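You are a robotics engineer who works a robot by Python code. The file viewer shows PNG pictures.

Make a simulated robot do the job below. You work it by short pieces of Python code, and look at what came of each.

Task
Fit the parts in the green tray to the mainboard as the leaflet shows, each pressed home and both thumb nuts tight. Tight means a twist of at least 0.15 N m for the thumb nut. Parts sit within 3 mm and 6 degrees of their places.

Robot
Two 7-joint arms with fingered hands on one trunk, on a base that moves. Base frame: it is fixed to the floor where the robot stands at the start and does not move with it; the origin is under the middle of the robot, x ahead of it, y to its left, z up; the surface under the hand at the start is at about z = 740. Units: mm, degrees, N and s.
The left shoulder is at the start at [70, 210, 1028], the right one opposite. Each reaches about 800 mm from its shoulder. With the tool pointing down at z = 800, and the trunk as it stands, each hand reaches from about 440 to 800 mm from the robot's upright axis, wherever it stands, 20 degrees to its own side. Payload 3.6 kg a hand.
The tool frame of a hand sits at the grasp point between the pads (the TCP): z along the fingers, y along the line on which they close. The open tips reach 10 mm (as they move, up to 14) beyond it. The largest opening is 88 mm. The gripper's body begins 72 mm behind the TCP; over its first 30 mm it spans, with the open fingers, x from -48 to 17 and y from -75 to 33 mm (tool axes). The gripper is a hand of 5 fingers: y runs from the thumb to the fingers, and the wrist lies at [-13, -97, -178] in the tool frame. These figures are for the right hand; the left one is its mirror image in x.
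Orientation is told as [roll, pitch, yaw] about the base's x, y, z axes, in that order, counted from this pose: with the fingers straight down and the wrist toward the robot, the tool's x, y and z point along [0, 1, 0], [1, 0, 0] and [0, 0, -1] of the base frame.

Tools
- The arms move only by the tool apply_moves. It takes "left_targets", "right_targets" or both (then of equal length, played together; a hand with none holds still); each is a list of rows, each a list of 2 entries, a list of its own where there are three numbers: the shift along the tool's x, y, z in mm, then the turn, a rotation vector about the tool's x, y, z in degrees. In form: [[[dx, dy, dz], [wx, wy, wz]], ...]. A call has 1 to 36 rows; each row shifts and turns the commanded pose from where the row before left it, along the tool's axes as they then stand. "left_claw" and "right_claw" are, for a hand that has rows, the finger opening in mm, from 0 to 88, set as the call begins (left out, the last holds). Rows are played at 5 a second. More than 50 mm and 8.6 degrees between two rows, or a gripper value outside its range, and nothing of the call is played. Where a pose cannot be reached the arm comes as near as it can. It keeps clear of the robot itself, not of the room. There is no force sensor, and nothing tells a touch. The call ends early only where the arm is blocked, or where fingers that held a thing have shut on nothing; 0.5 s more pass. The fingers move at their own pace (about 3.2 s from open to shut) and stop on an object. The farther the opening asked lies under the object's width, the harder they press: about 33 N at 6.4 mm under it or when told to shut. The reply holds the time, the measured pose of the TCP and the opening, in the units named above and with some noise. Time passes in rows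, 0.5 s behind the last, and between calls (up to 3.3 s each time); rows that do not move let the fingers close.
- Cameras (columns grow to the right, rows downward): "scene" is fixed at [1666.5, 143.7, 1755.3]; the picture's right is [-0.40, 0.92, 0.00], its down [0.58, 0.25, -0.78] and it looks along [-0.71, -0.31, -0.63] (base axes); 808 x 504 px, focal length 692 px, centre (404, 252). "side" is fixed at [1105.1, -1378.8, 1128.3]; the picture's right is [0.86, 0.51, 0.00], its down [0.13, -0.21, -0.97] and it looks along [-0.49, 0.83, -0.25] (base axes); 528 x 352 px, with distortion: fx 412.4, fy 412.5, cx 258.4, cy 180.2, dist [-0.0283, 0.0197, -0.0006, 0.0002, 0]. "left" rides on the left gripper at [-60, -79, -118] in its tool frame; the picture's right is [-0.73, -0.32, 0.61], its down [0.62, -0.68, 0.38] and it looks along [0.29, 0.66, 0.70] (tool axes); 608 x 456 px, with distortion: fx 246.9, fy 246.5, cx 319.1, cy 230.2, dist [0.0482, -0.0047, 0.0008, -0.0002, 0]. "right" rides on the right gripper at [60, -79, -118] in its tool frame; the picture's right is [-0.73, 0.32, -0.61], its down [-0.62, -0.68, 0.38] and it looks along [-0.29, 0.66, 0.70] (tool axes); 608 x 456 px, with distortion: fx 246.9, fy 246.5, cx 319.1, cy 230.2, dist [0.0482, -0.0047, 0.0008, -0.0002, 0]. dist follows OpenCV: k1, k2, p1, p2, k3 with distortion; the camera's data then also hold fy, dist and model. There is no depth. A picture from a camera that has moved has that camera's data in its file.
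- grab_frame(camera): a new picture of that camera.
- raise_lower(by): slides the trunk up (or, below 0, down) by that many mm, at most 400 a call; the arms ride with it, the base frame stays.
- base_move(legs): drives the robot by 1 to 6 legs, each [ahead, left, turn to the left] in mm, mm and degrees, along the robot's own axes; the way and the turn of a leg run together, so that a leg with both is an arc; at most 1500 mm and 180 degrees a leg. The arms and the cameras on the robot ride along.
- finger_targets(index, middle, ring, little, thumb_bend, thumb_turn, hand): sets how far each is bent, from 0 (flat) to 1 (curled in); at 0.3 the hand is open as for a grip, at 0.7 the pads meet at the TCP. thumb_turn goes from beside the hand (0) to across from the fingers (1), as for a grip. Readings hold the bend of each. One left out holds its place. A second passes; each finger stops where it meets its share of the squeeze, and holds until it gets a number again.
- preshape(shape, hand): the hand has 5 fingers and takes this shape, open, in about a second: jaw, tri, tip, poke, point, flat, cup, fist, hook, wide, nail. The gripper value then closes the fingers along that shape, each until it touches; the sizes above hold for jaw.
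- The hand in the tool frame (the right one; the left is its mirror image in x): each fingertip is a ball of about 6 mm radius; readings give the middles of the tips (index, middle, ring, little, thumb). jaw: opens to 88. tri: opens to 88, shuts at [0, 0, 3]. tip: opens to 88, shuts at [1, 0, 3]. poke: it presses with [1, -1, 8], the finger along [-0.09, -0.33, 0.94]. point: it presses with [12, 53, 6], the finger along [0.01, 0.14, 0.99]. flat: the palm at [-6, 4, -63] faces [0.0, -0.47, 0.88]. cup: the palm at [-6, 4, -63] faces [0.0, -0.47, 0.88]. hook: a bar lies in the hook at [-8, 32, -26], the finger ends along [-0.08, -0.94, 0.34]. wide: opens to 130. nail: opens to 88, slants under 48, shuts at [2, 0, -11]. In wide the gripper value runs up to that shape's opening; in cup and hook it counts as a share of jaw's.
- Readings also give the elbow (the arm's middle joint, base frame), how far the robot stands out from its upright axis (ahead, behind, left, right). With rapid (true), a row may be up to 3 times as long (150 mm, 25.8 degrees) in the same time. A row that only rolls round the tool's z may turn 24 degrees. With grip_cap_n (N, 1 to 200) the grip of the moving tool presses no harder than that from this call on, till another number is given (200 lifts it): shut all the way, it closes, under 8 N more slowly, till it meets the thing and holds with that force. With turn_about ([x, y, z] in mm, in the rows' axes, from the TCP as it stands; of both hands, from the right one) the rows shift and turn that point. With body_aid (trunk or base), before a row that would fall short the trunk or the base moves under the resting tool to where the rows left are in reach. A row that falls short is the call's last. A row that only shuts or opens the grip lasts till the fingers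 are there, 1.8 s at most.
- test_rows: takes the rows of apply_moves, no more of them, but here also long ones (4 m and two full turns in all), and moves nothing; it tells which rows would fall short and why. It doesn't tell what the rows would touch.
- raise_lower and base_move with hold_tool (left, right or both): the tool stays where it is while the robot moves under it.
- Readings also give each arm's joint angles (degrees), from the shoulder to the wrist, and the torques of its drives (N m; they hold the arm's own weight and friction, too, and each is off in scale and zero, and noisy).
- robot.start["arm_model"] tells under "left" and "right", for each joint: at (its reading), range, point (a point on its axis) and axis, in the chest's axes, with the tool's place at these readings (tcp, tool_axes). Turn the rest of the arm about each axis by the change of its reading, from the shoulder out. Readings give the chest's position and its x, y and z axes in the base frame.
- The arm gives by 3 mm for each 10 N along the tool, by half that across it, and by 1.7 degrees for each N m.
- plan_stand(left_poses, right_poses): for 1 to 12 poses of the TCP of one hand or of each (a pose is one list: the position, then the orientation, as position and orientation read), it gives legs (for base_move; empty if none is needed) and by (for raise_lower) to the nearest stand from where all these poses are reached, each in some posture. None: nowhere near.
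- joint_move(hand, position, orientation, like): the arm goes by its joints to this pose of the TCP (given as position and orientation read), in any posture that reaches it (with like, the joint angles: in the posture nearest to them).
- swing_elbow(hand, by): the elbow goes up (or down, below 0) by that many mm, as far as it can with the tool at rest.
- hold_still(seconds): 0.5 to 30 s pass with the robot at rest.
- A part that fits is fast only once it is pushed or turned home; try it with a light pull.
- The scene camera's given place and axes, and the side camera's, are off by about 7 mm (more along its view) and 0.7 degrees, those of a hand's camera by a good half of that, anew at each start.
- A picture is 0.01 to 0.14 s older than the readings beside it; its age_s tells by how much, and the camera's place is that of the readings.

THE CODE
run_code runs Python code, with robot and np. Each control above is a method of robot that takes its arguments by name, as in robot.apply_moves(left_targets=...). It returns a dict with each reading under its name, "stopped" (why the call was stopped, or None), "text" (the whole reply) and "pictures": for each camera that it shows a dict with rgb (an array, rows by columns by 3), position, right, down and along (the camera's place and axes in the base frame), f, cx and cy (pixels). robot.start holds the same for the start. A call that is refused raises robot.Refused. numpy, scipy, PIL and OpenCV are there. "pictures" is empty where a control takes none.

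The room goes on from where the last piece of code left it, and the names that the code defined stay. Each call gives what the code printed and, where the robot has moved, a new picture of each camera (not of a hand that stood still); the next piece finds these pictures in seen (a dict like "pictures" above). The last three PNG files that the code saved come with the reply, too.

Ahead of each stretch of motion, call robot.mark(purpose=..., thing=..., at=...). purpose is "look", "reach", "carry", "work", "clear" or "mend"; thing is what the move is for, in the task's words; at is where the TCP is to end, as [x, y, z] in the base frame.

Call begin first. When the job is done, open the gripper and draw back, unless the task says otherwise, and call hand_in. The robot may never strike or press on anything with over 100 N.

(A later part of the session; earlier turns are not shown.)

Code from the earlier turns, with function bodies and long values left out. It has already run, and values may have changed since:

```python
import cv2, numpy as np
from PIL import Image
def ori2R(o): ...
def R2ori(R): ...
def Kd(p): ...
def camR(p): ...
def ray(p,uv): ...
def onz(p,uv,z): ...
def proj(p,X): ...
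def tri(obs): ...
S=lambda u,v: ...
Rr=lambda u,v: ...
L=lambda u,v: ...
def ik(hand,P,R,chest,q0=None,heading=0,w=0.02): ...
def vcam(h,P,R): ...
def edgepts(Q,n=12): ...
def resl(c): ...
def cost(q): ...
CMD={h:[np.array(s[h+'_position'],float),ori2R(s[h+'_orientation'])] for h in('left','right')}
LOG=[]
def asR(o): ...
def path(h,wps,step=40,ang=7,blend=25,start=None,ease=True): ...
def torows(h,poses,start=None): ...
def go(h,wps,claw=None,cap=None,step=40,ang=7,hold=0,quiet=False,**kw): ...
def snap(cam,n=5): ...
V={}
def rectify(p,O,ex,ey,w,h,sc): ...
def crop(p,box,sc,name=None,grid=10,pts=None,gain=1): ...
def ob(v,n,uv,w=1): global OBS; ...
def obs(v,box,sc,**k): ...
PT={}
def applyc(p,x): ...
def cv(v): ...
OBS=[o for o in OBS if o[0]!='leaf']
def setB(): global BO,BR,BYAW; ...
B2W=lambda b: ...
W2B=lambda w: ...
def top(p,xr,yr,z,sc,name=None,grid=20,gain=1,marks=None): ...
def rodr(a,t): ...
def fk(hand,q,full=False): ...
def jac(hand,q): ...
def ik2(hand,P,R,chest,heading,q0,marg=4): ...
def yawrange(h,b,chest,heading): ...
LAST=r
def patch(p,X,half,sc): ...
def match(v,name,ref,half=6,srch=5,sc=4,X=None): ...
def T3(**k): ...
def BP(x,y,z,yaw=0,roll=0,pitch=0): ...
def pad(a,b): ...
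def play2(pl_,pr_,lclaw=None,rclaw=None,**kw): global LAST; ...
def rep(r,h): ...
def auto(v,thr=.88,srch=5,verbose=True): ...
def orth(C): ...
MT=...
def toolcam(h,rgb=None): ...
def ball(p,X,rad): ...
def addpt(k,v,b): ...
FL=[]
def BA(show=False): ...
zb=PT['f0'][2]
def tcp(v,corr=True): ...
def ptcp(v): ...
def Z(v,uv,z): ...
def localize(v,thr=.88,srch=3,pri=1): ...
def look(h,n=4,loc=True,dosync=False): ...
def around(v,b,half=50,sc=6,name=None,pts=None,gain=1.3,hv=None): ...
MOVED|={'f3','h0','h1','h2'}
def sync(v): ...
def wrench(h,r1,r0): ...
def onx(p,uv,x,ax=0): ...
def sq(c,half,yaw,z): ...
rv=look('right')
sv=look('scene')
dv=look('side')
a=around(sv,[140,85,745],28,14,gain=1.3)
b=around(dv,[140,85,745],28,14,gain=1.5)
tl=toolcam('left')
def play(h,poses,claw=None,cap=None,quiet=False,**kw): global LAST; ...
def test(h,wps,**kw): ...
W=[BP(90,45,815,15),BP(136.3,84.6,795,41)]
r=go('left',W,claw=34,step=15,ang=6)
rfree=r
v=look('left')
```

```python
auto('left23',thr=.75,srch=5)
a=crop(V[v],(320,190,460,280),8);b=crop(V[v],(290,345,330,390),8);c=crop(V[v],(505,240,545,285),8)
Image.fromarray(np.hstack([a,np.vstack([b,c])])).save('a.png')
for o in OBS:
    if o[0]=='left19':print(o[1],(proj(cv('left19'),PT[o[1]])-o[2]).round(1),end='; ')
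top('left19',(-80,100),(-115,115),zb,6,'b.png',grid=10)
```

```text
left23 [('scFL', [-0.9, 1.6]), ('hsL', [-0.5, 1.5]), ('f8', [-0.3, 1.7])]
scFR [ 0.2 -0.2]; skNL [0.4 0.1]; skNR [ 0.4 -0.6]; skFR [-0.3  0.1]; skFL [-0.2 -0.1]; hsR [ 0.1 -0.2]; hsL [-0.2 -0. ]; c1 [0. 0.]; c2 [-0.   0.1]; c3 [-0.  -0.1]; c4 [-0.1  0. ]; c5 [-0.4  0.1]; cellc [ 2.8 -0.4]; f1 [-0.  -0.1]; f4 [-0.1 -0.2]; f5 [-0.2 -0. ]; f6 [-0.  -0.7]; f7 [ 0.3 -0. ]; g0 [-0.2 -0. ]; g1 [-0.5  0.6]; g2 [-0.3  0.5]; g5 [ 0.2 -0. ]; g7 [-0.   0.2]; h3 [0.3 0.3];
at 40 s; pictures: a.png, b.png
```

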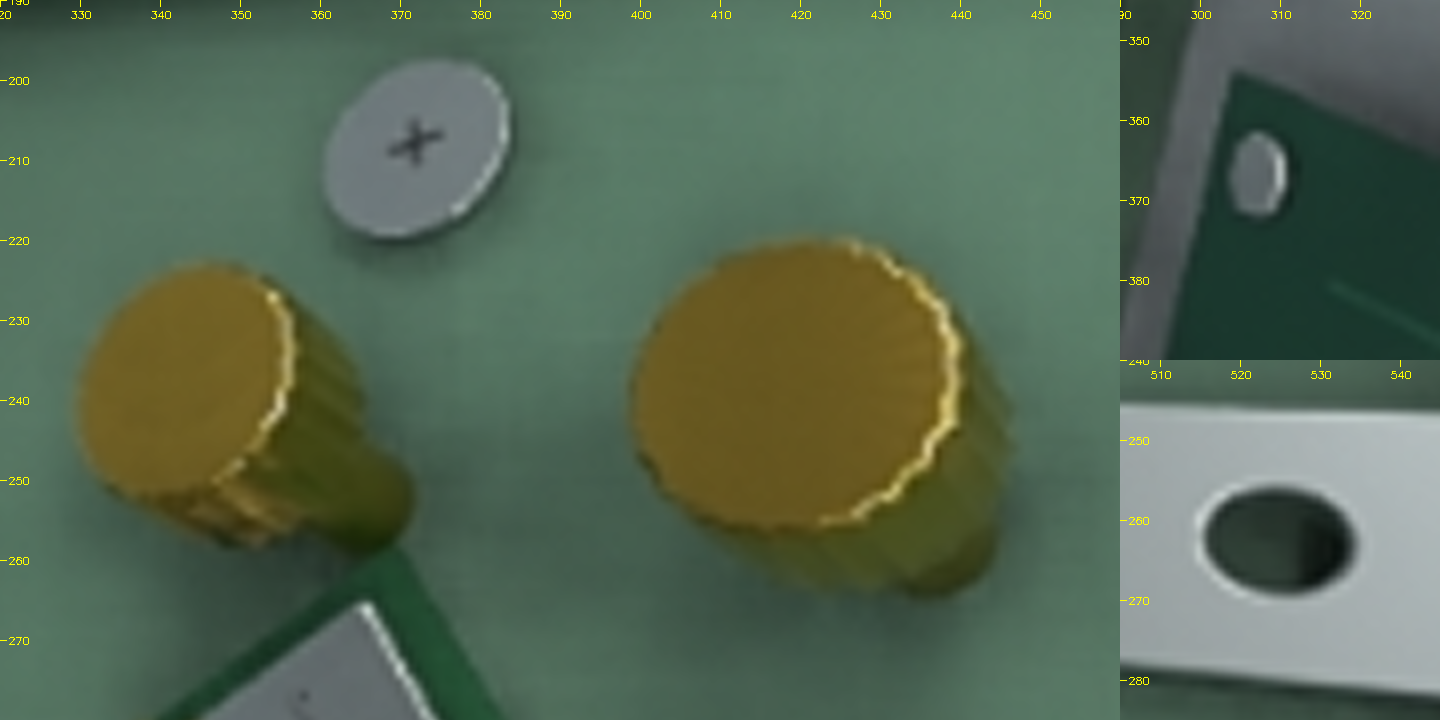

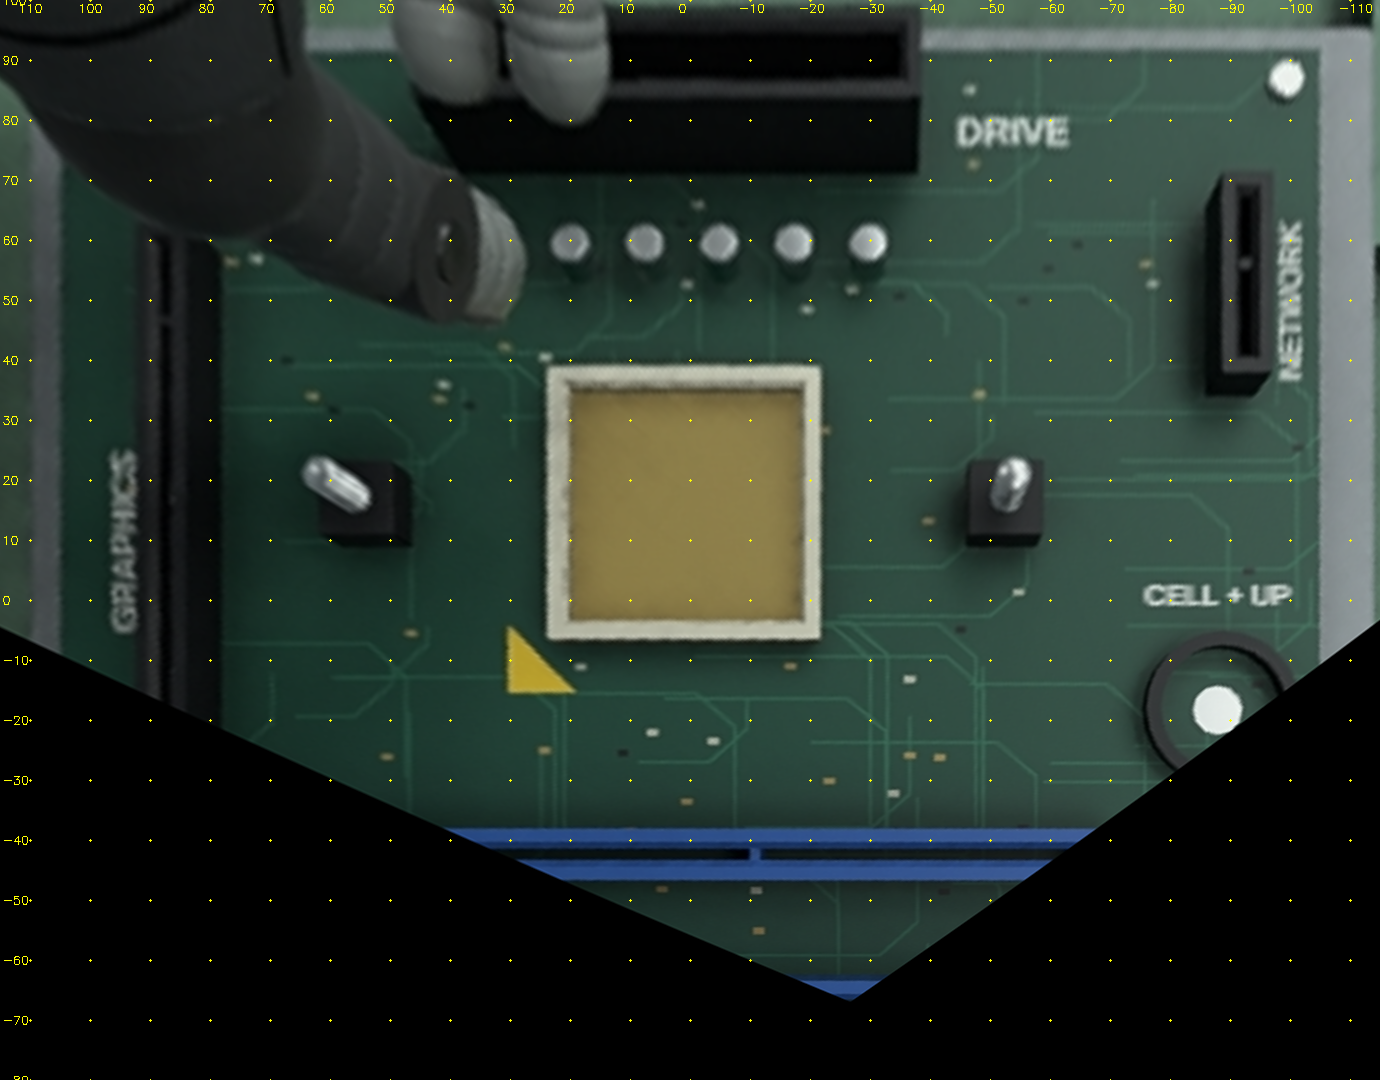

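```python
OBS=[o for o in OBS if not(o[0]=='left19' and o[1]=='cellc') and o[0] not in('left5','left8','left9','left10','left12','left13','left14','right20') and o[1] not in('f3','h0','h1','h2')]
ob('left23','coin',(372,207.7));ob('left23','hsL',(524.3,262));ob('left23','scFL',(307,366.6),.6)
dots=[(53,-77),(49,-19.5),(13,-39.5),(1.5,-55),(-13,-36.5),(-11,-17),(-30,-23),(-25,24),(-5.5,46.5),(-26,50.5),(34,63),(-33,0.5),(-55,-11),(85,-46.5)]
for i,(x,y) in enumerate(dots):
    k='d%d'%i;addpt(k,'left19',[x,y,zb]);FL.append(k);got=[]
    for w in('left0','left1','left2','right0','right2','left17','left3','left11','left23'):
        m=match(w,k,'left19',half=3.5,srch=2)
        if m and m[1]>.8:ob(w,k,m[0],.8);got.append(w)
    if not got:MOVED.add(k)
    print(k,got,end=';')
BO0,BY0=BO.copy(),BYAW
BA();setB();zb=PT['f0'][2];print('board z',zb)
for k in('coin','hsL','hsR','skFL','skNR','nutL','nutR','beep'):print(k,W2B(PT[k]))
ptcp(v)
q=np.array([Z(v,u,zb-15.4) for u in[(366,265),(385,299),(352,320.3),(337.3,286)]]);print(q,q.mean(0),np.degrees(np.arctan2(*(q[0]-q[2])[[1,0]])),np.degrees(np.arctan2(*(q[3]-q[1])[[1,0]])))
print(Z(v,(343,237.7),PT['nutL'][2]),Z(v,(419,238),PT['nutL'][2]))
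```

```text
d0 ['left0', 'left1', 'left2', 'right0'];d1 ['left0', 'left1', 'left2', 'right0', 'right2'];d2 ['left0', 'left1', 'left2', 'right0'];d3 ['left0', 'left1', 'right0', 'right2'];d4 ['left0', 'left1', 'right0', 'right2'];d5 ['left0', 'right0', 'right2'];d6 ['left0', 'left1', 'right0'];d7 ['left0', 'left1'];d8 ['left0', 'left1', 'right0'];d9 ['left0', 'left1'];d10 ['left0', 'left1', 'left2', 'right0', 'left3', 'left11'];d11 ['left1'];d12 ['left0'];d13 ['left0', 'left1', 'right0'];scene [ 0.29 -4.11  5.68  0.04  1.32  0.1 ]
side [0.2  1.08 9.07 0.36 0.18 0.07]
left [ 4.83  0.51  7.39 -0.27 -0.08 -0.57]
right [ 2.97  2.4   2.23 -0.38  0.47  0.08]
leaf2 [ 0.13  0.2   0.02 -0.05  0.01  0.02] rms 0.04 []
left0 [-0.11  0.1  -0.32 -0.03  0.05 -0.  ] rms 0.12 []
left1 [ 0.2   0.32  0.6  -0.04 -0.04  0.04] rms 0.1 []
left11 [-0.43 -0.46 -0.18  0.06 -0.02 -0.02] rms 0.04 []
left17 [-0.33  0.56 -0.27 -0.03 -0.    0.  ] rms 0.08 []
left19 [-0.21 -0.58 -0.12  0.12 -0.04 -0.02] rms 0.11 []
left2 [ 0.12 -0.68  0.54 -0.01 -0.03 -0.03] rms 0.14 []
left23 [ 0.52  0.25  0.22 -0.04  0.05 -0.03] rms 0.23 []
left3 [ 0.29  0.56 -0.25 -0.03  0.03  0.05] rms 0.06 []
right0 [ 0.25 -0.01 -0.4  -0.05 -0.    0.02] rms 0.16 []
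right2 [-0.46 -0.2   0.38  0.12 -0.01 -0.03] rms 0.17 []
scene0 None rms 0.21 []
side0 None rms 0.17 []
tips [[0.6, -0.8], [1.7, 1.2], [-1.1, 0.0], [-0.3, -0.4], [0.2, 0.0], [0.1, 0.1]]
[594.35 -11.92   0.  ] -12.499657770250055
board z 762.9562769284275
coin [207.25  85.54 746.36]
hsL [168.64  -6.95 747.25]
hsR [ 167.74 -111.28  747.22]
skFL [ 36.68  21.99 766.85]
skNR [ -6.72 -22.35 766.8 ]
nutL [169.56  84.15 775.2 ]
nutR [169.34  34.84 775.2 ]
beep [ -70.48 -290.99  761.68]
left23 raw [137.67  84.31 795.64] [ 0.11 -0.08 40.83] minus cmd [-0.06 -0.46  0.64]
left23 vis [137.54  83.94 794.96] [ 0.08 -0.03 40.86] minus cmd [-0.19 -0.82 -0.04]
[[159.51  80.37 747.56]
 [137.97  61.93 747.56]
 [119.88  83.24 747.56]
 [141.15 101.48 747.56]] [139.63  81.76 747.56] -4.137472454969485 85.3920943416321
[170.16  85.48 775.2 ] [170.28  35.06 775.2 ]
at 40 s; pictures: none, as the robot has not moved
```

```python
sync(v);ZF=zb-20
r=go('left',[BP(136.3,85.9,762,40.6),BP(136.3,85.9,753.5,40.6)],step=[11,4]);wrench('left',r,rfree)
r=play('left',[BP(136.3,85.9,753.8,40.6)]*5,claw=20,cap=6)
v=look('left');around(v,[140,81,750],60,8,'a.png',pts=[sq((139.6,81.8),14.3,-49.4,ZF+4.6)])
if r['left_finger_gap']>21.5:
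    r=go('left',[BP(133.5,92,755,40.6),BP(134,112,755,40.6),BP(152,144,755,40.6)],step=7)
    v=look('left');around(v,[155,140,750],60,8,'b.png',pts=[sq((155.3,140),14.3,-49.4,ZF+4.6)])
```

```text
left t 42.2 stop None B [137.33  85.37 755.8 ] ori [-0.1 -0.2 40.7] gap 33.0 | cmd [136.3  85.9 753.5] [ 0.   0.  40.6]
   q [90.7, 25.2, -120.6, 83.7, 55.1, -71.1, 115.2] tau [12.97, -0.25, 5.11, -0.96, -0.3, -0.08, 0.02] chest [122.0, 3.1, 1088.5] 
   tips [[0.3, 22.8, 4.4], [5.9, -2.8, -38.8], [19.1, -5.9, -46.5], [30.9, -7.3, -51.0], [0.2, -23.9, 3.1]]
wrench on tool (tool axes) [-0.99  1.61 -2.15  0.19  0.14 -0.05] | vertical only: F -2.8 at x,y -7.3 18.4
left t 44.2 stop None B [137.23  85.34 755.  ] ori [-0.1 -0.2 40.7] gap 21.5 | cmd [136.3  85.9 753.8] [ 0.   0.  40.6]
   q [90.8, 25.2, -120.5, 83.9, 55.1, -71.3, 115.1] tau [11.54, 0.54, 4.48, -0.36, 0.0, 0.12, 0.0] chest [121.6, 3.2, 1088.4] 
   tips [[-1.8, 14.2, 2.9], [8.3, -2.9, -45.4], [21.2, -4.3, -52.4], [31.4, -6.1, -56.7], [-0.4, -14.1, 2.1]]
left24 n 3 rms 0.21 corr [-0.06  0.04 -0.86 -0.04  0.01 -0.04]
left24 raw [137.79  85.32 754.53] [ 0.03 -0.21 40.82] minus cmd [ 1.49 -0.58  0.73]
left24 vis [137.38  84.77 755.1 ] [ 0.01 -0.19 40.87] minus cmd [ 1.08 -1.13  1.3 ]
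left24 box (np.float64(266.0), np.float64(216.0)) scale 8
at 44 s; pictures: scene, left, side, a.png
```

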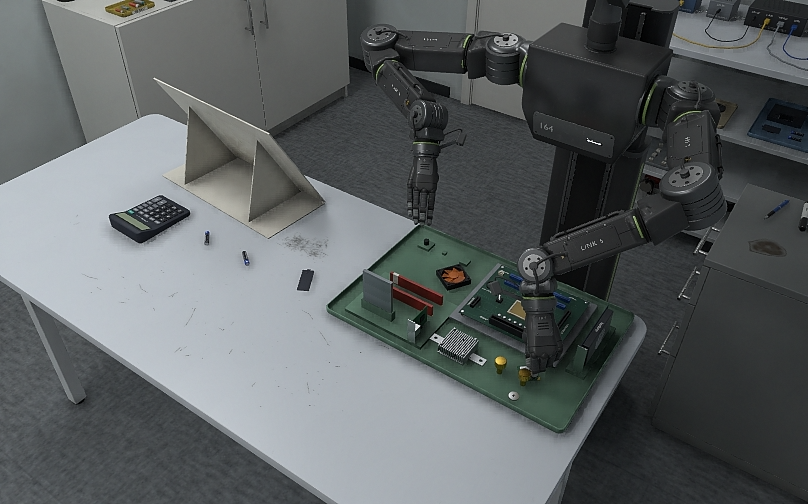

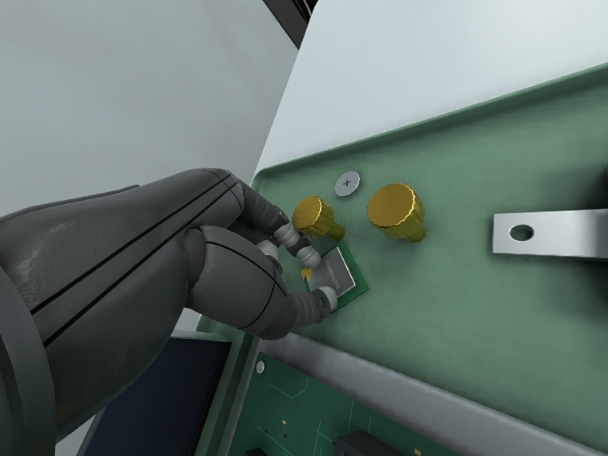

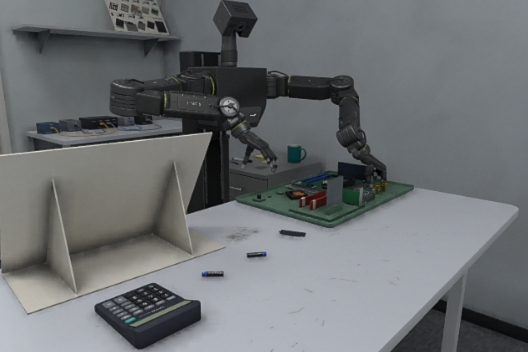

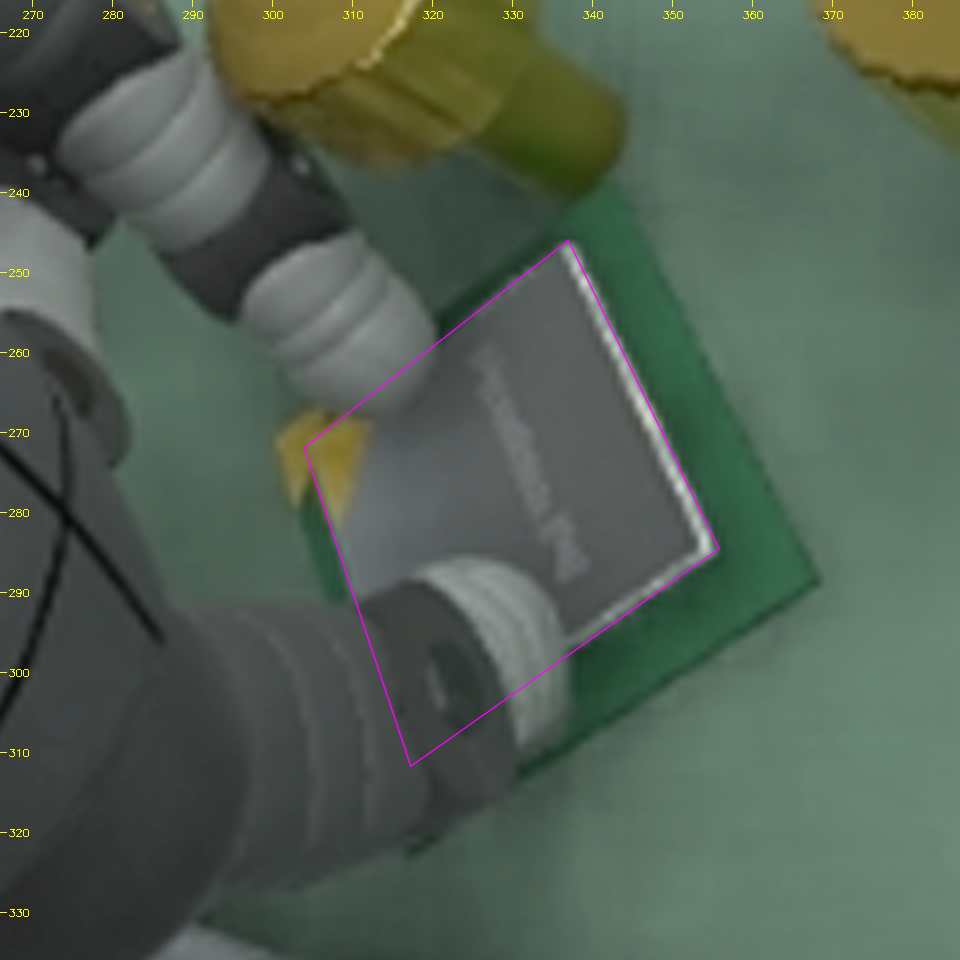

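```python
robot.mark(purpose='mend',thing='processor',at=B2W([152,144,754.5]).tolist())
r=go('left',[BP(133.3,92,754.5,40.6),BP(133.5,112,754.5,40.6),BP(152,144,754.5,40.6)],step=7)
v=look('left');around(v,[155,140,750],60,8,'b.png',pts=[sq((155.3,140),14.3,-49.4,ZF+4.6)])
```

```text
left t 47.1 stop None B [151.2  143.85 756.8 ] ori [-0.1  0.  40.7] gap 20.3 | cmd [152.  144.  754.5] [ 0.   0.  40.6]
   q [91.2, 31.3, -121.8, 81.5, 54.9, -65.5, 109.1] tau [11.35, 1.3, 3.67, -1.28, -0.16, -0.11, -0.03] chest [120.5, 3.3, 1089.3] 
   tips [[-0.6, 13.5, 3.1], [6.5, -3.2, -44.4], [21.1, -4.6, -51.0], [30.2, -6.5, -54.4], [-0.6, -15.0, 1.6]]
left25 few points 1
left25 raw [152.44 144.64 754.8 ] [ 0.12 -0.12 40.76] minus cmd [0.44 0.64 0.3 ]
left25 vis [152.44 144.64 754.8 ] [ 0.12 -0.12 40.76] minus cmd [0.44 0.64 0.3 ]
left25 box (np.float64(267.0), np.float64(216.0)) scale 8
at 47 s; pictures: scene, left, side, b.png
```

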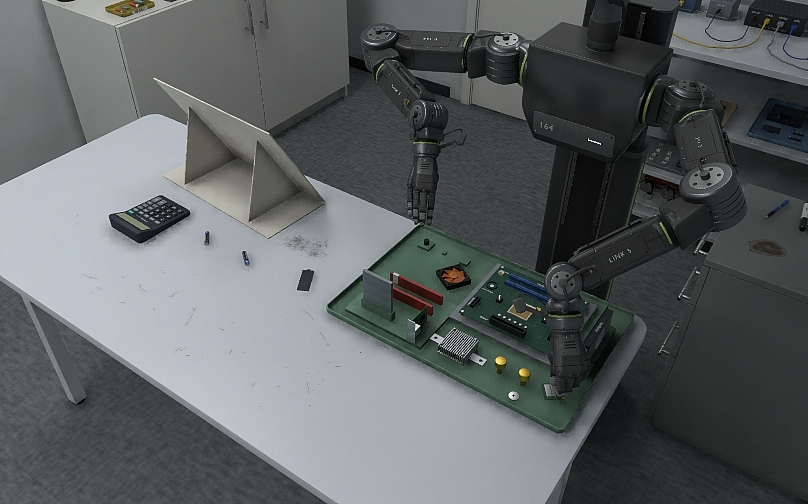

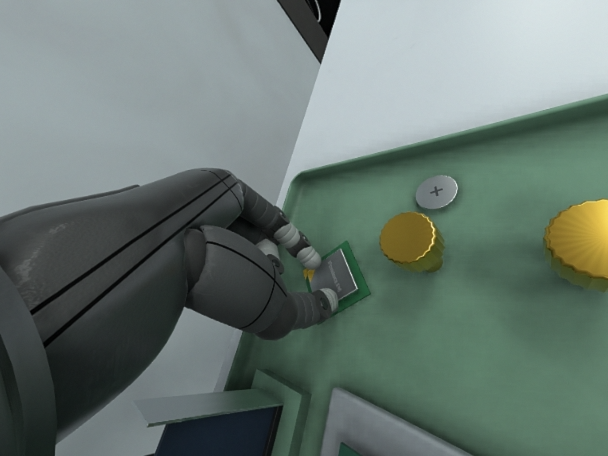

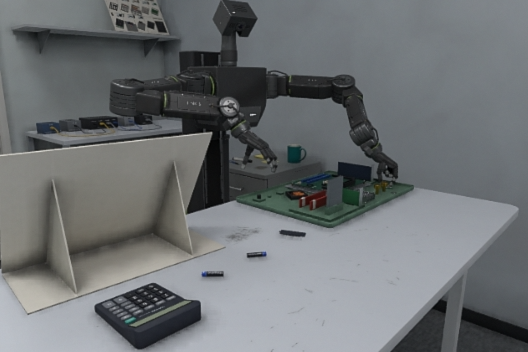

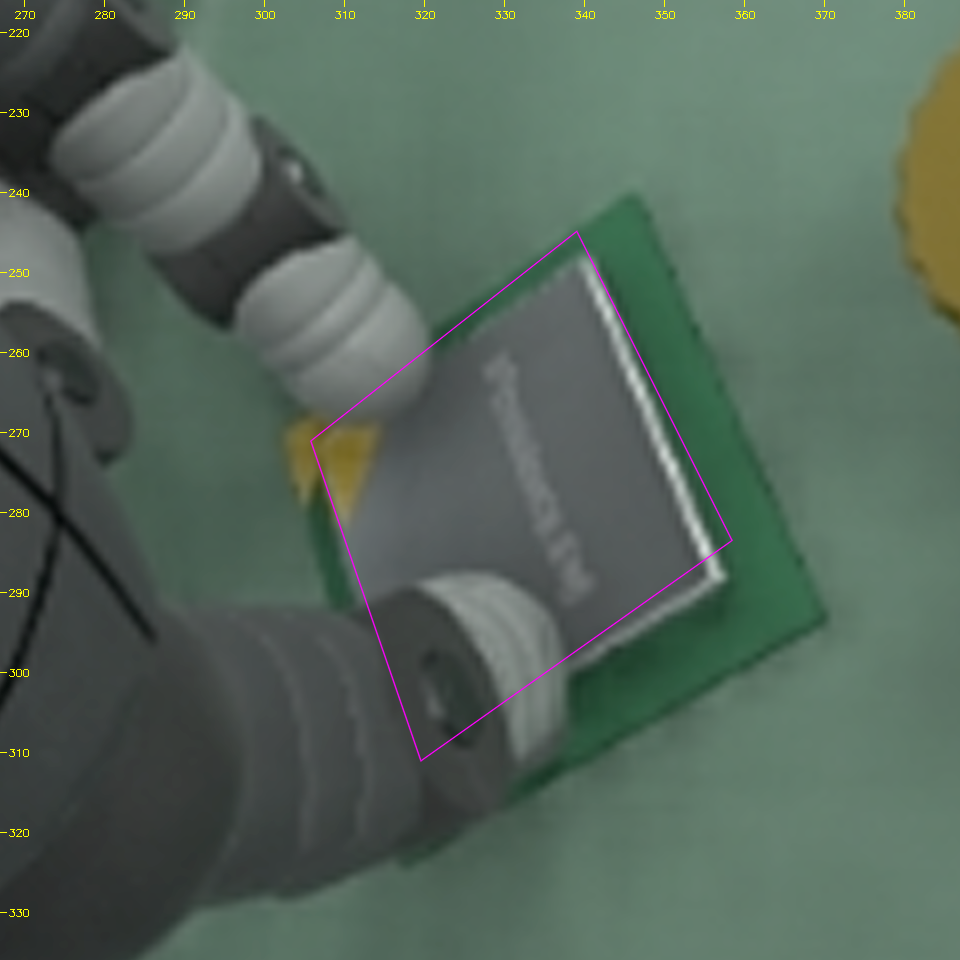

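```python
a=Z(v,(339.7,247.5),ZF+4.6);b=Z(v,(357.7,288.6),ZF+4.6);c=Z(v,(370.5,293),ZF+1.2);d=Z(v,(317.5,324),ZF+1.2);e=Z(v,(346.3,239.7),ZF+1.6)
print(a,b,c,d,e,(d+e)/2,np.degrees(np.arctan2(*(e-d)[[1,0]])))
cc=(d+e)/2;cy=np.degrees(np.arctan2(*(e-d)[[1,0]]))-45
robot.mark(purpose='mend',thing='processor',at=B2W([cc[0],cc[1],742]).tolist())
r=play('left',[BP(152,144,z,40.6) for z in(754.5,755,757,764,774,782)],claw=40)
r=robot.preshape(shape='nail',hand='left')
r=go('left',[BP(cc[0]+1,cc[1]+.8,788,cy),BP(cc[0]+1,cc[1]+.8,756,cy)],claw=46,step=10,ang=8);rfree=r
v=look('left');around(v,[155,140,750],60,8,'b.png',pts=[sq(cc,14.3,cy,ZF+4.6)])
```

```text
[173.76 137.5  747.56] [151.01 119.7  747.56] [150.3  113.7  744.16] [128.04 143.59 744.16] [180.04 136.11 744.56] [154.04 139.85 744.36] -8.179677008378292
left t 49.5 stop None B [151.48 145.35 781.2 ] ori [-0.1 -0.1 40.7] gap 40.9 | cmd [152. 144. 782.] [ 0.   0.  40.6]
   q [95.7, 32.6, -122.4, 84.7, 57.4, -67.3, 108.1] tau [14.71, 0.28, 5.81, -1.95, -0.42, -0.15, -0.01] chest [121.7, 3.5, 1085.8] 
   tips [[0.3, 26.2, 3.4], [6.7, -3.6, -39.4], [21.4, -6.1, -46.4], [29.9, -6.3, -51.9], [-0.1, -26.9, 2.9]]
left t 54.1 stop None B [156.44 141.94 755.4 ] ori [ -0.4   0.  -52.8] gap 45.6 | cmd [155.04 140.65 756.  ] [  0.     0.   -53.18]
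   q [78.6, 42.6, -100.4, 64.9, 117.7, -40.1, -46.0] tau [13.65, 1.9, 5.8, -0.21, 0.08, 0.42, 0.04] chest [122.3, 3.3, 1087.5] 
   tips [[-0.2, 28.3, -11.2], [6.7, -3.6, -39.4], [21.4, -6.1, -46.4], [30.7, -6.5, -51.8], [-1.2, -30.4, -10.3]]
left26 n 6 rms 0.12 corr [ 0.12  0.31  0.53 -0.03  0.01  0.06]
left26 raw [156.65 141.9  755.75] [ -0.35  -0.01 -52.78] minus cmd [ 1.61  1.25 -0.25]
left26 vis [156.9  142.04 755.16] [ -0.31   0.04 -52.81] minus cmd [ 1.86  1.39 -0.84]
left26 box (np.float64(264.0), np.float64(216.0)) scale 8
at 54 s; pictures: scene, left, side, b.png
```

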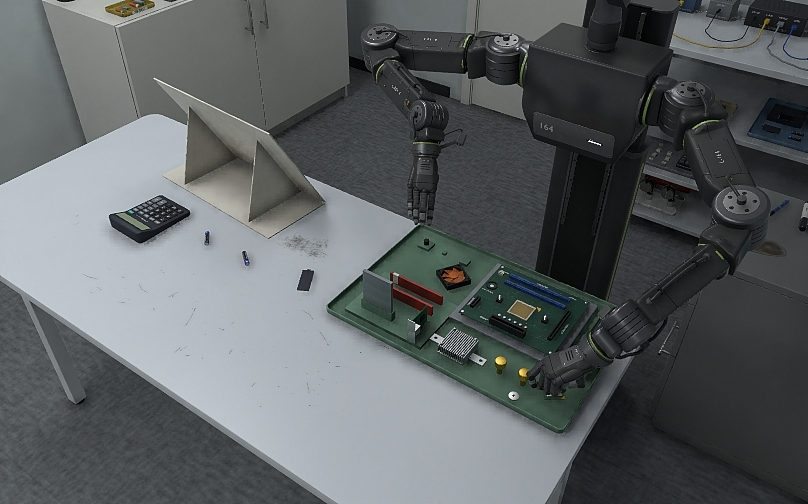

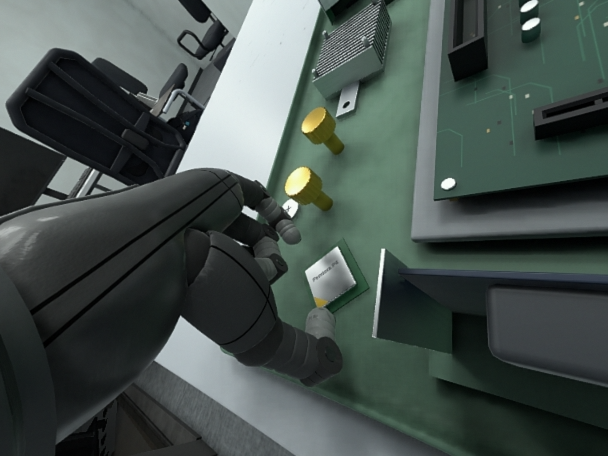

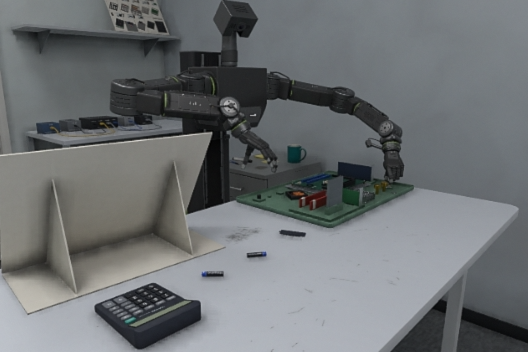

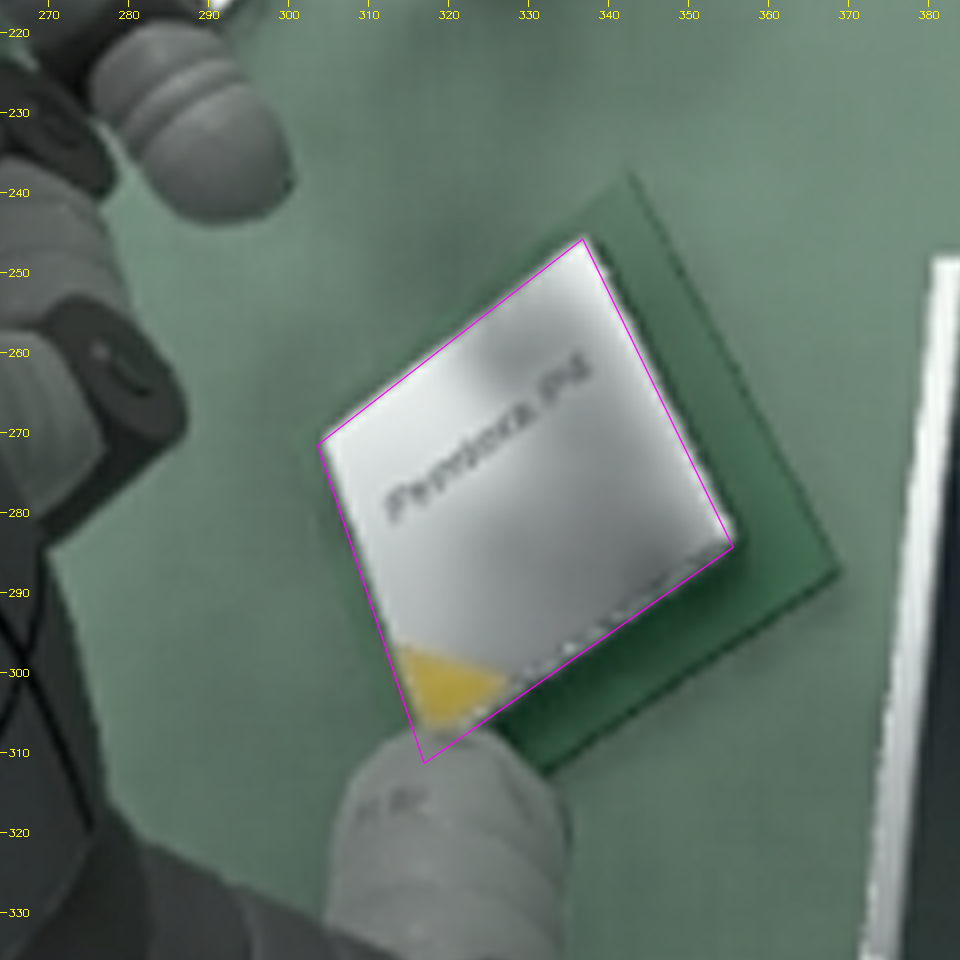

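```python
sync(v)
def rawz(h):
    p=robot.grab_frame(camera=h)['pictures'][h];R=orth(camR(p))@MT[h][1].T;return (p['position']-R@MT[h][0])[2]
r=go('left',[BP(155.1,139.7,739,-53)],step=4.5);wrench('left',r,rfree)
v=look('left');around(v,[155,140,750],60,8,'b.png',pts=[sq(cc,14.3,cy,ZF+4.6)])
```

```text
left t 55.4 stop None B [153.57 139.16 739.8 ] ori [  0.1   0.  -52.7] gap 45.6 | cmd [155.1 139.7 739. ] [  0.   0. -53.]
   q [76.8, 42.1, -100.3, 64.7, 116.9, -38.3, -46.4] tau [12.95, 1.94, 5.67, -0.2, 0.05, 0.39, 0.07] chest [122.2, 3.3, 1087.5] 
   tips [[-0.2, 28.3, -11.2], [6.7, -3.6, -39.4], [21.4, -6.1, -46.4], [30.7, -6.5, -51.8], [-0.2, -30.4, -10.7]]
wrench on tool (tool axes) [ 0.32  0.06 -0.75  0.01 -0.06  0.08] | vertical only: F -0.9 at x,y 29.4 -38.0
left27 n 4 rms 0.13 corr [-1.44  0.51  0.07 -0.01 -0.03  0.01]
left27 raw [153.04 139.26 738.92] [  0.1    0.06 -52.86] minus cmd [-2.06 -0.44 -0.08]
left27 vis [154.3  140.01 739.58] [  0.13   0.06 -52.85] minus cmd [-0.8   0.31  0.58]
left27 box (np.float64(243.0), np.float64(213.0)) scale 8
at 55 s; pictures: scene, left, side, b.png
```

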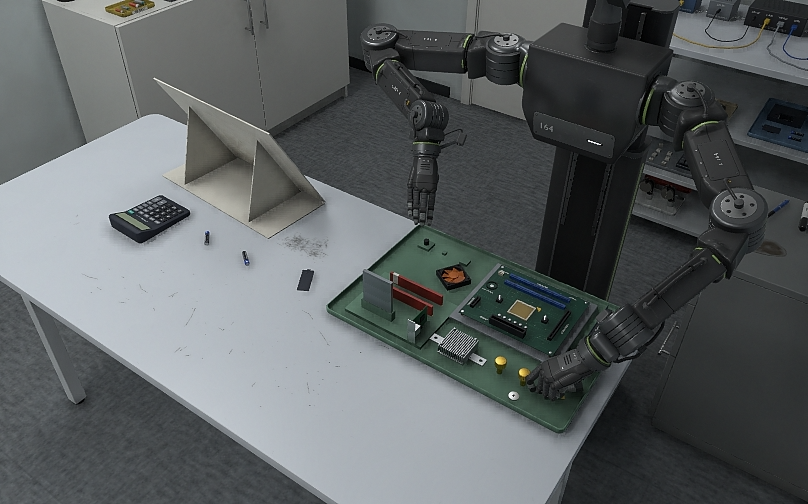

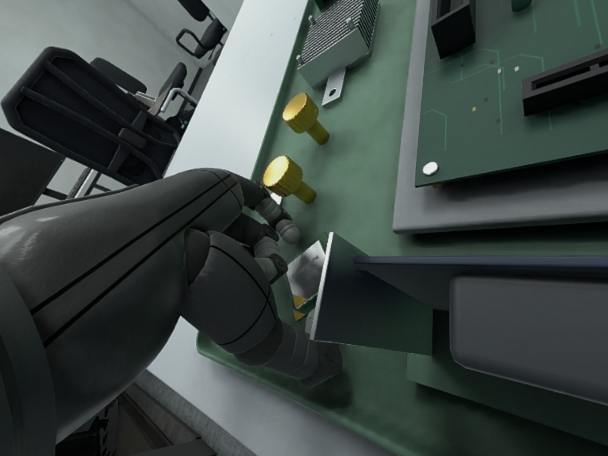

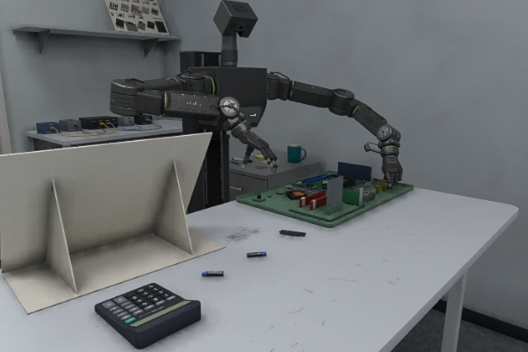

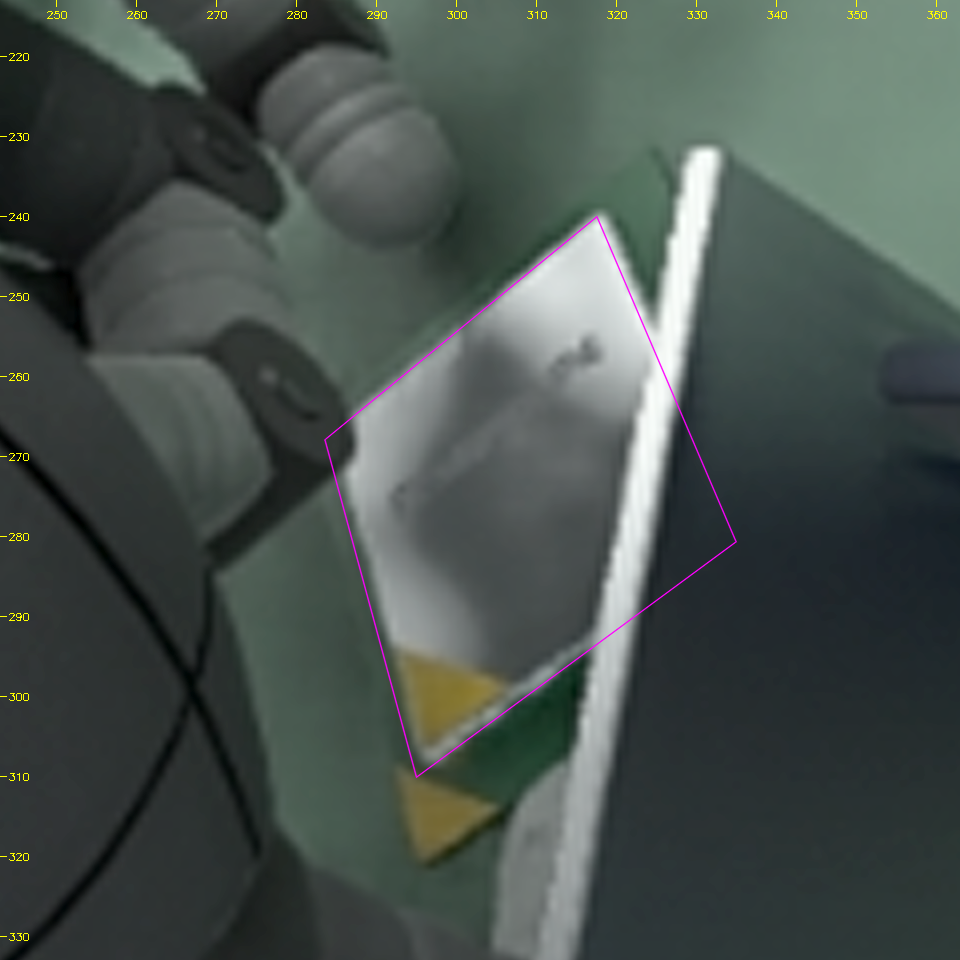

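```python
r=play('left',[BP(155.5,139.5,737,-53)]);wrench('left',r,rfree);print(rawz('left'))
r=play('left',[CMD['left']],claw=0,cap=5);wrench('left',r,rfree);print(rawz('left'))
v=look('left');around(v,[155,140,750],60,8,'a.png',pts=[sq(cc,14.3,cy,ZF+4.6)])
```

```text
left t 56.1 stop None B [153.77 139.2  739.6 ] ori [  0.2   0.1 -52.7] gap 46.2 | cmd [155.5 139.5 737. ] [  0.   0. -53.]
   q [76.6, 41.9, -100.1, 64.2, 116.9, -38.5, -46.6] tau [11.2, 0.96, 4.84, -0.74, -0.05, 0.39, -0.06] chest [120.4, 3.5, 1088.8] 
   tips [[-0.2, 29.2, -10.7], [6.7, -3.6, -39.4], [21.4, -6.1, -46.4], [30.7, -6.5, -51.8], [-1.0, -30.2, -10.9]]
wrench on tool (tool axes) [-5.52 -4.46 -6.8  -0.21  0.98 -0.65] | vertical only: F -4.2 at x,y -16.4 -70.2
738.7344999036499
left t 57.7 stop None B [154.44 138.02 740.2 ] ori [  0.3   0.  -53.2] gap 31.9 | cmd [155.5 139.5 737. ] [  0.   0. -53.]
   q [76.4, 42.0, -99.8, 64.2, 117.0, -38.5, -47.3] tau [11.21, 1.88, 4.71, -1.01, -0.09, 0.07, -0.04] chest [120.9, 3.2, 1088.7] 
   tips [[-1.1, 21.2, -11.3], [6.6, -3.2, -45.0], [21.0, -6.2, -50.9], [30.1, -7.2, -56.3], [-0.7, -24.0, -10.6]]
wrench on tool (tool axes) [-5.55 -2.45 -5.69 -0.24  1.12 -0.72] | vertical only: F -3.5 at x,y 6.3 32.4
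739.2473883985276
left28 n 4 rms 0.11 corr [-0.14  0.28 -0.13  0.02  0.    0.03]
left28 raw [154.45 139.58 739.25] [  0.35   0.02 -53.2 ] minus cmd [-1.05  0.08  2.25]
left28 vis [154.5  139.86 739.33] [  0.36   0.01 -53.23] minus cmd [-1.    0.36  2.33]
left28 box (np.float64(242.0), np.float64(213.0)) scale 8
at 58 s; pictures: scene, left, side, a.png
```

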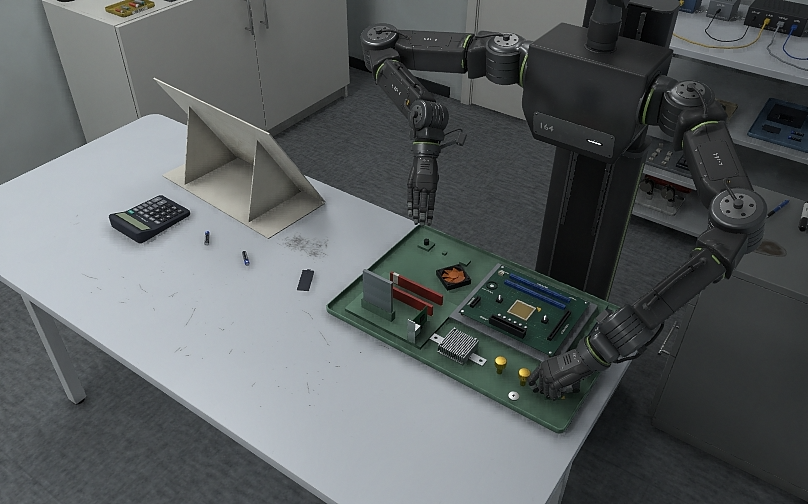

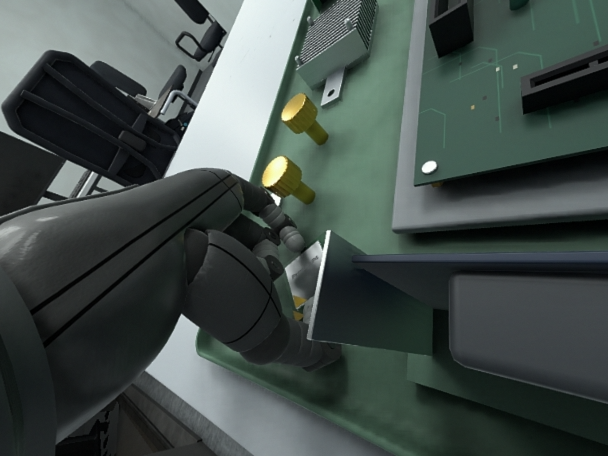

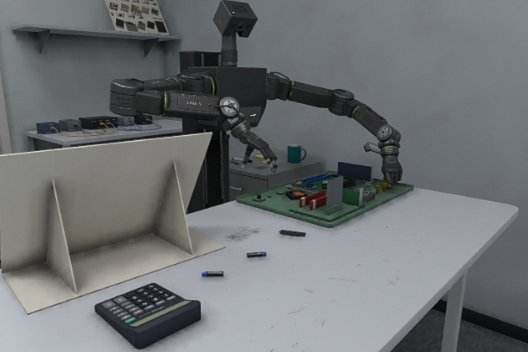

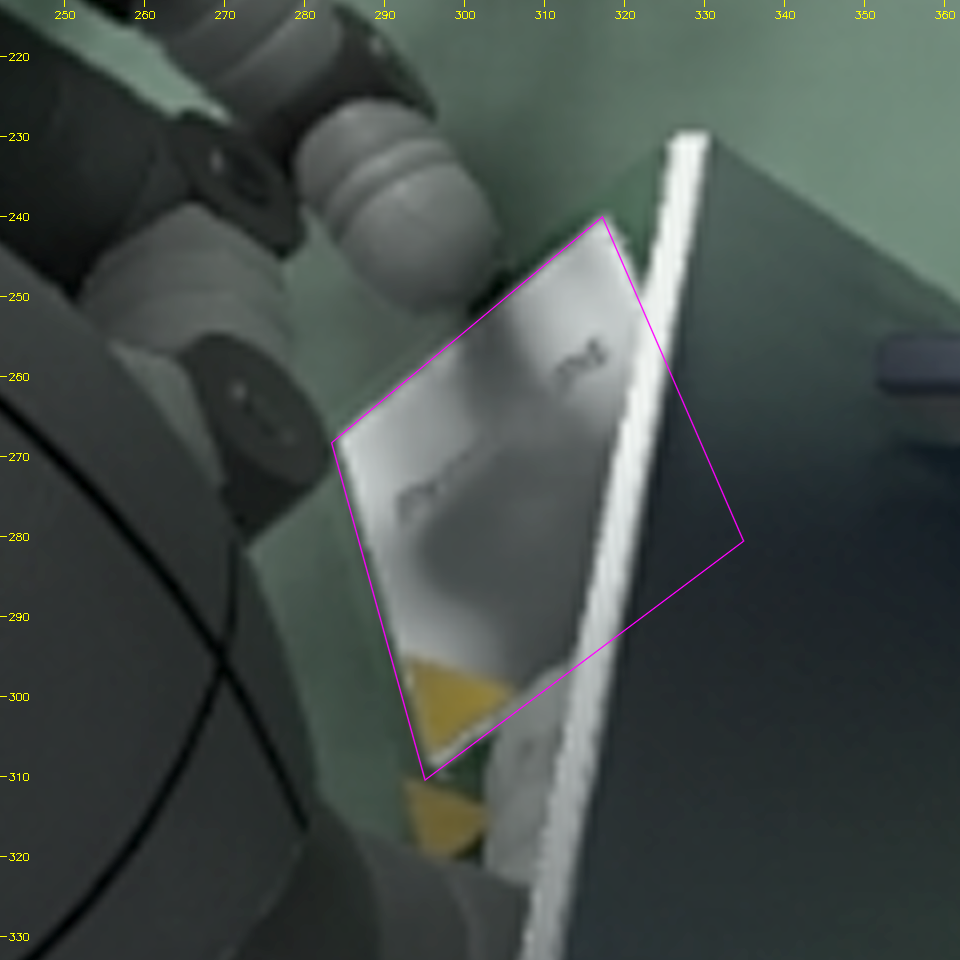

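```python
robot.mark(purpose='carry',thing='processor',at=B2W([15,0,765]).tolist())
r=play('left',[BP(155.5,139.5,z,-53) for z in(741,748,756)])
v=look('left');sv=look('scene')
a=around(v,[155,140,762],50,7,pts=[sq(cc,14.3,cy,ZF+4.6+16.5)]);b=around(sv,[155,140,762],25,14,gain=1.5,pts=[sq(cc,18.7,cy,ZF+1.6+16.5)])
Image.fromarray(np.hstack([a,b])).save('a.png')
```

```text
left t 58.8 stop None B [152.89 139.93 757.  ] ori [  0.3   0.  -53.1] gap 31.5 | cmd [155.5 139.5 756. ] [  0.   0. -53.]
   q [79.8, 43.2, -102.3, 66.9, 117.6, -38.8, -45.3] tau [14.31, 1.93, 6.21, -0.28, 0.1, 0.31, 0.05] chest [121.9, 3.6, 1086.7] 
   tips [[-1.1, 21.2, -11.3], [7.3, -1.9, -47.9], [21.0, -4.9, -54.2], [30.6, -5.6, -58.8], [-0.7, -24.0, -10.6]]
left29 n 7 rms 0.15 corr [ 0.4  -0.09  0.6  -0.04  0.02  0.04]
left29 raw [154.11 141.03 757.18] [  0.3   -0.04 -53.17] minus cmd [-1.39  1.53  1.18]
left29 vis [154.14 140.76 756.51] [  0.33   0.01 -53.18] minus cmd [-1.36  1.26  0.51]
left29 box (np.float64(258.0), np.float64(224.0)) scale 7
scene30 box (np.float64(529.0), np.float64(360.0)) scale 14
at 59 s; pictures: scene, left, side, a.png
```

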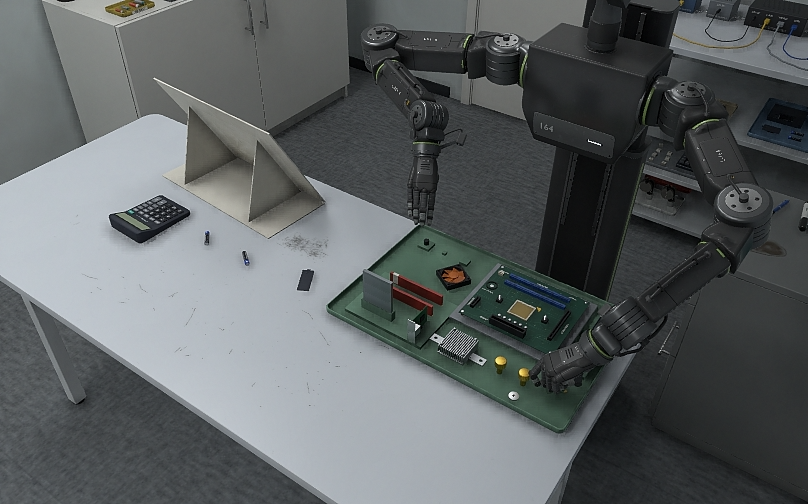

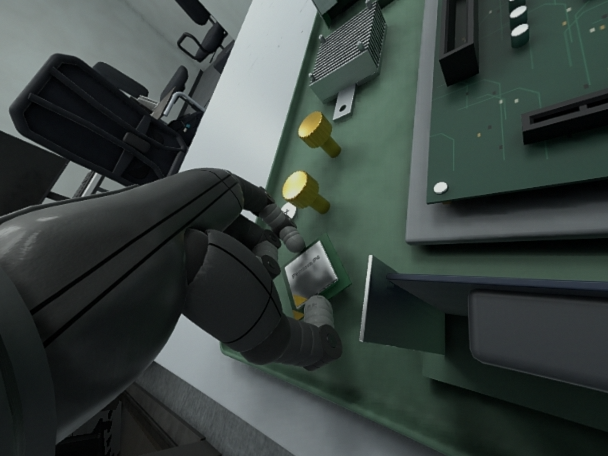

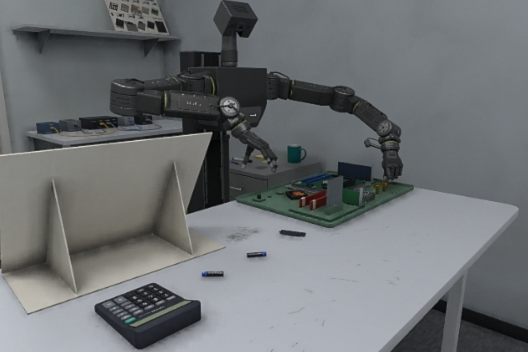

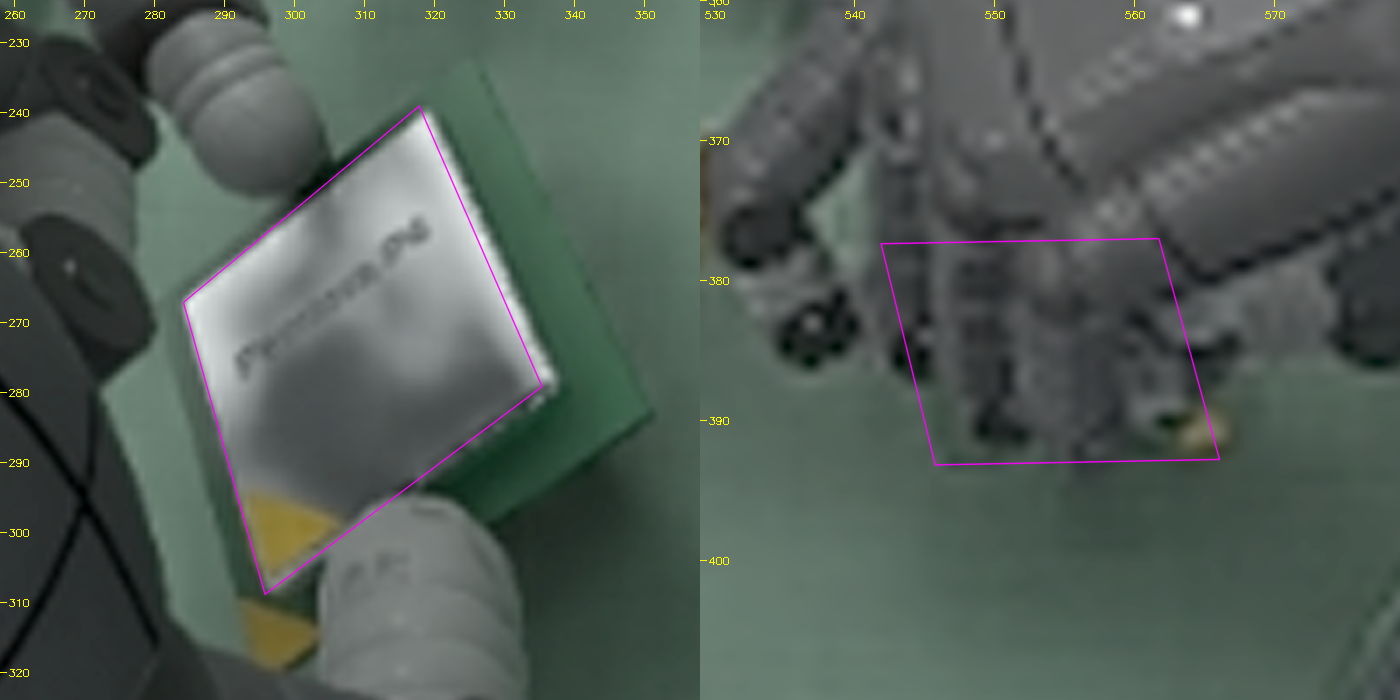

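```python
sync(v)
W=[BP(150,135,790,-53),BP(120,70,797,-38),BP(15,0,795,0),BP(15.5,0,773,0)]
r=go('left',W,step=[9,18,18,8],ang=5);rfree=r
v=look('left');rv=look('right');sv=look('scene')
a=around(v,[15,0,775],50,8);b=around(rv,[15,0,775],40,10,gain=1.3)
Image.fromarray(np.hstack([a,b])).save('a.png');around(sv,[15,0,775],28,14,'b.png')
```

```text
left t 61.1 stop stopped in row 9 (left hand): the held thing left the tool; the commanded pose is now the measured one B [119.41  70.13 797.6 ] ori [  0.   -0.2 -38.5] gap 10.9 | cmd [119.41  70.13 797.6 ] [ -0.   -0.2 -38.5]
   q [97.3, 42.4, -121.6, 91.4, 84.4, -26.9, 16.1] tau [13.22, -0.61, 6.55, -1.2, -0.07, 0.46, -0.04] chest [121.7, 3.4, 1086.9] 
   tips [[-2.6, 9.1, -9.7], [7.1, -3.1, -39.8], [21.1, -6.5, -47.6], [31.2, -6.7, -52.0], [-2.0, -14.0, -12.0]]
Traceback (most recent call last):
  File "code51", line 4, in <module>
    r=go('left',W,step=[9,18,18,8],ang=5);rfree=r
  File "code6", line 44, in go
    return play(h,ps,claw,cap,quiet,**kw)
  File "code42", line 10, in play
    CMD[h]=[np.array(r[h+'_position'],float),ori2R(r[h+'_orientation'])];rep(r,h);raise RuntimeError(r['stopped'])
                                                                                  ^^^^^^^^^^^^^^^^^^^^^^^^^^^^^^^^
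RuntimeError: stopped in row 9 (left hand): the held thing left the tool; the commanded pose is now the measured one
at 61 s; pictures: scene, left, side
```

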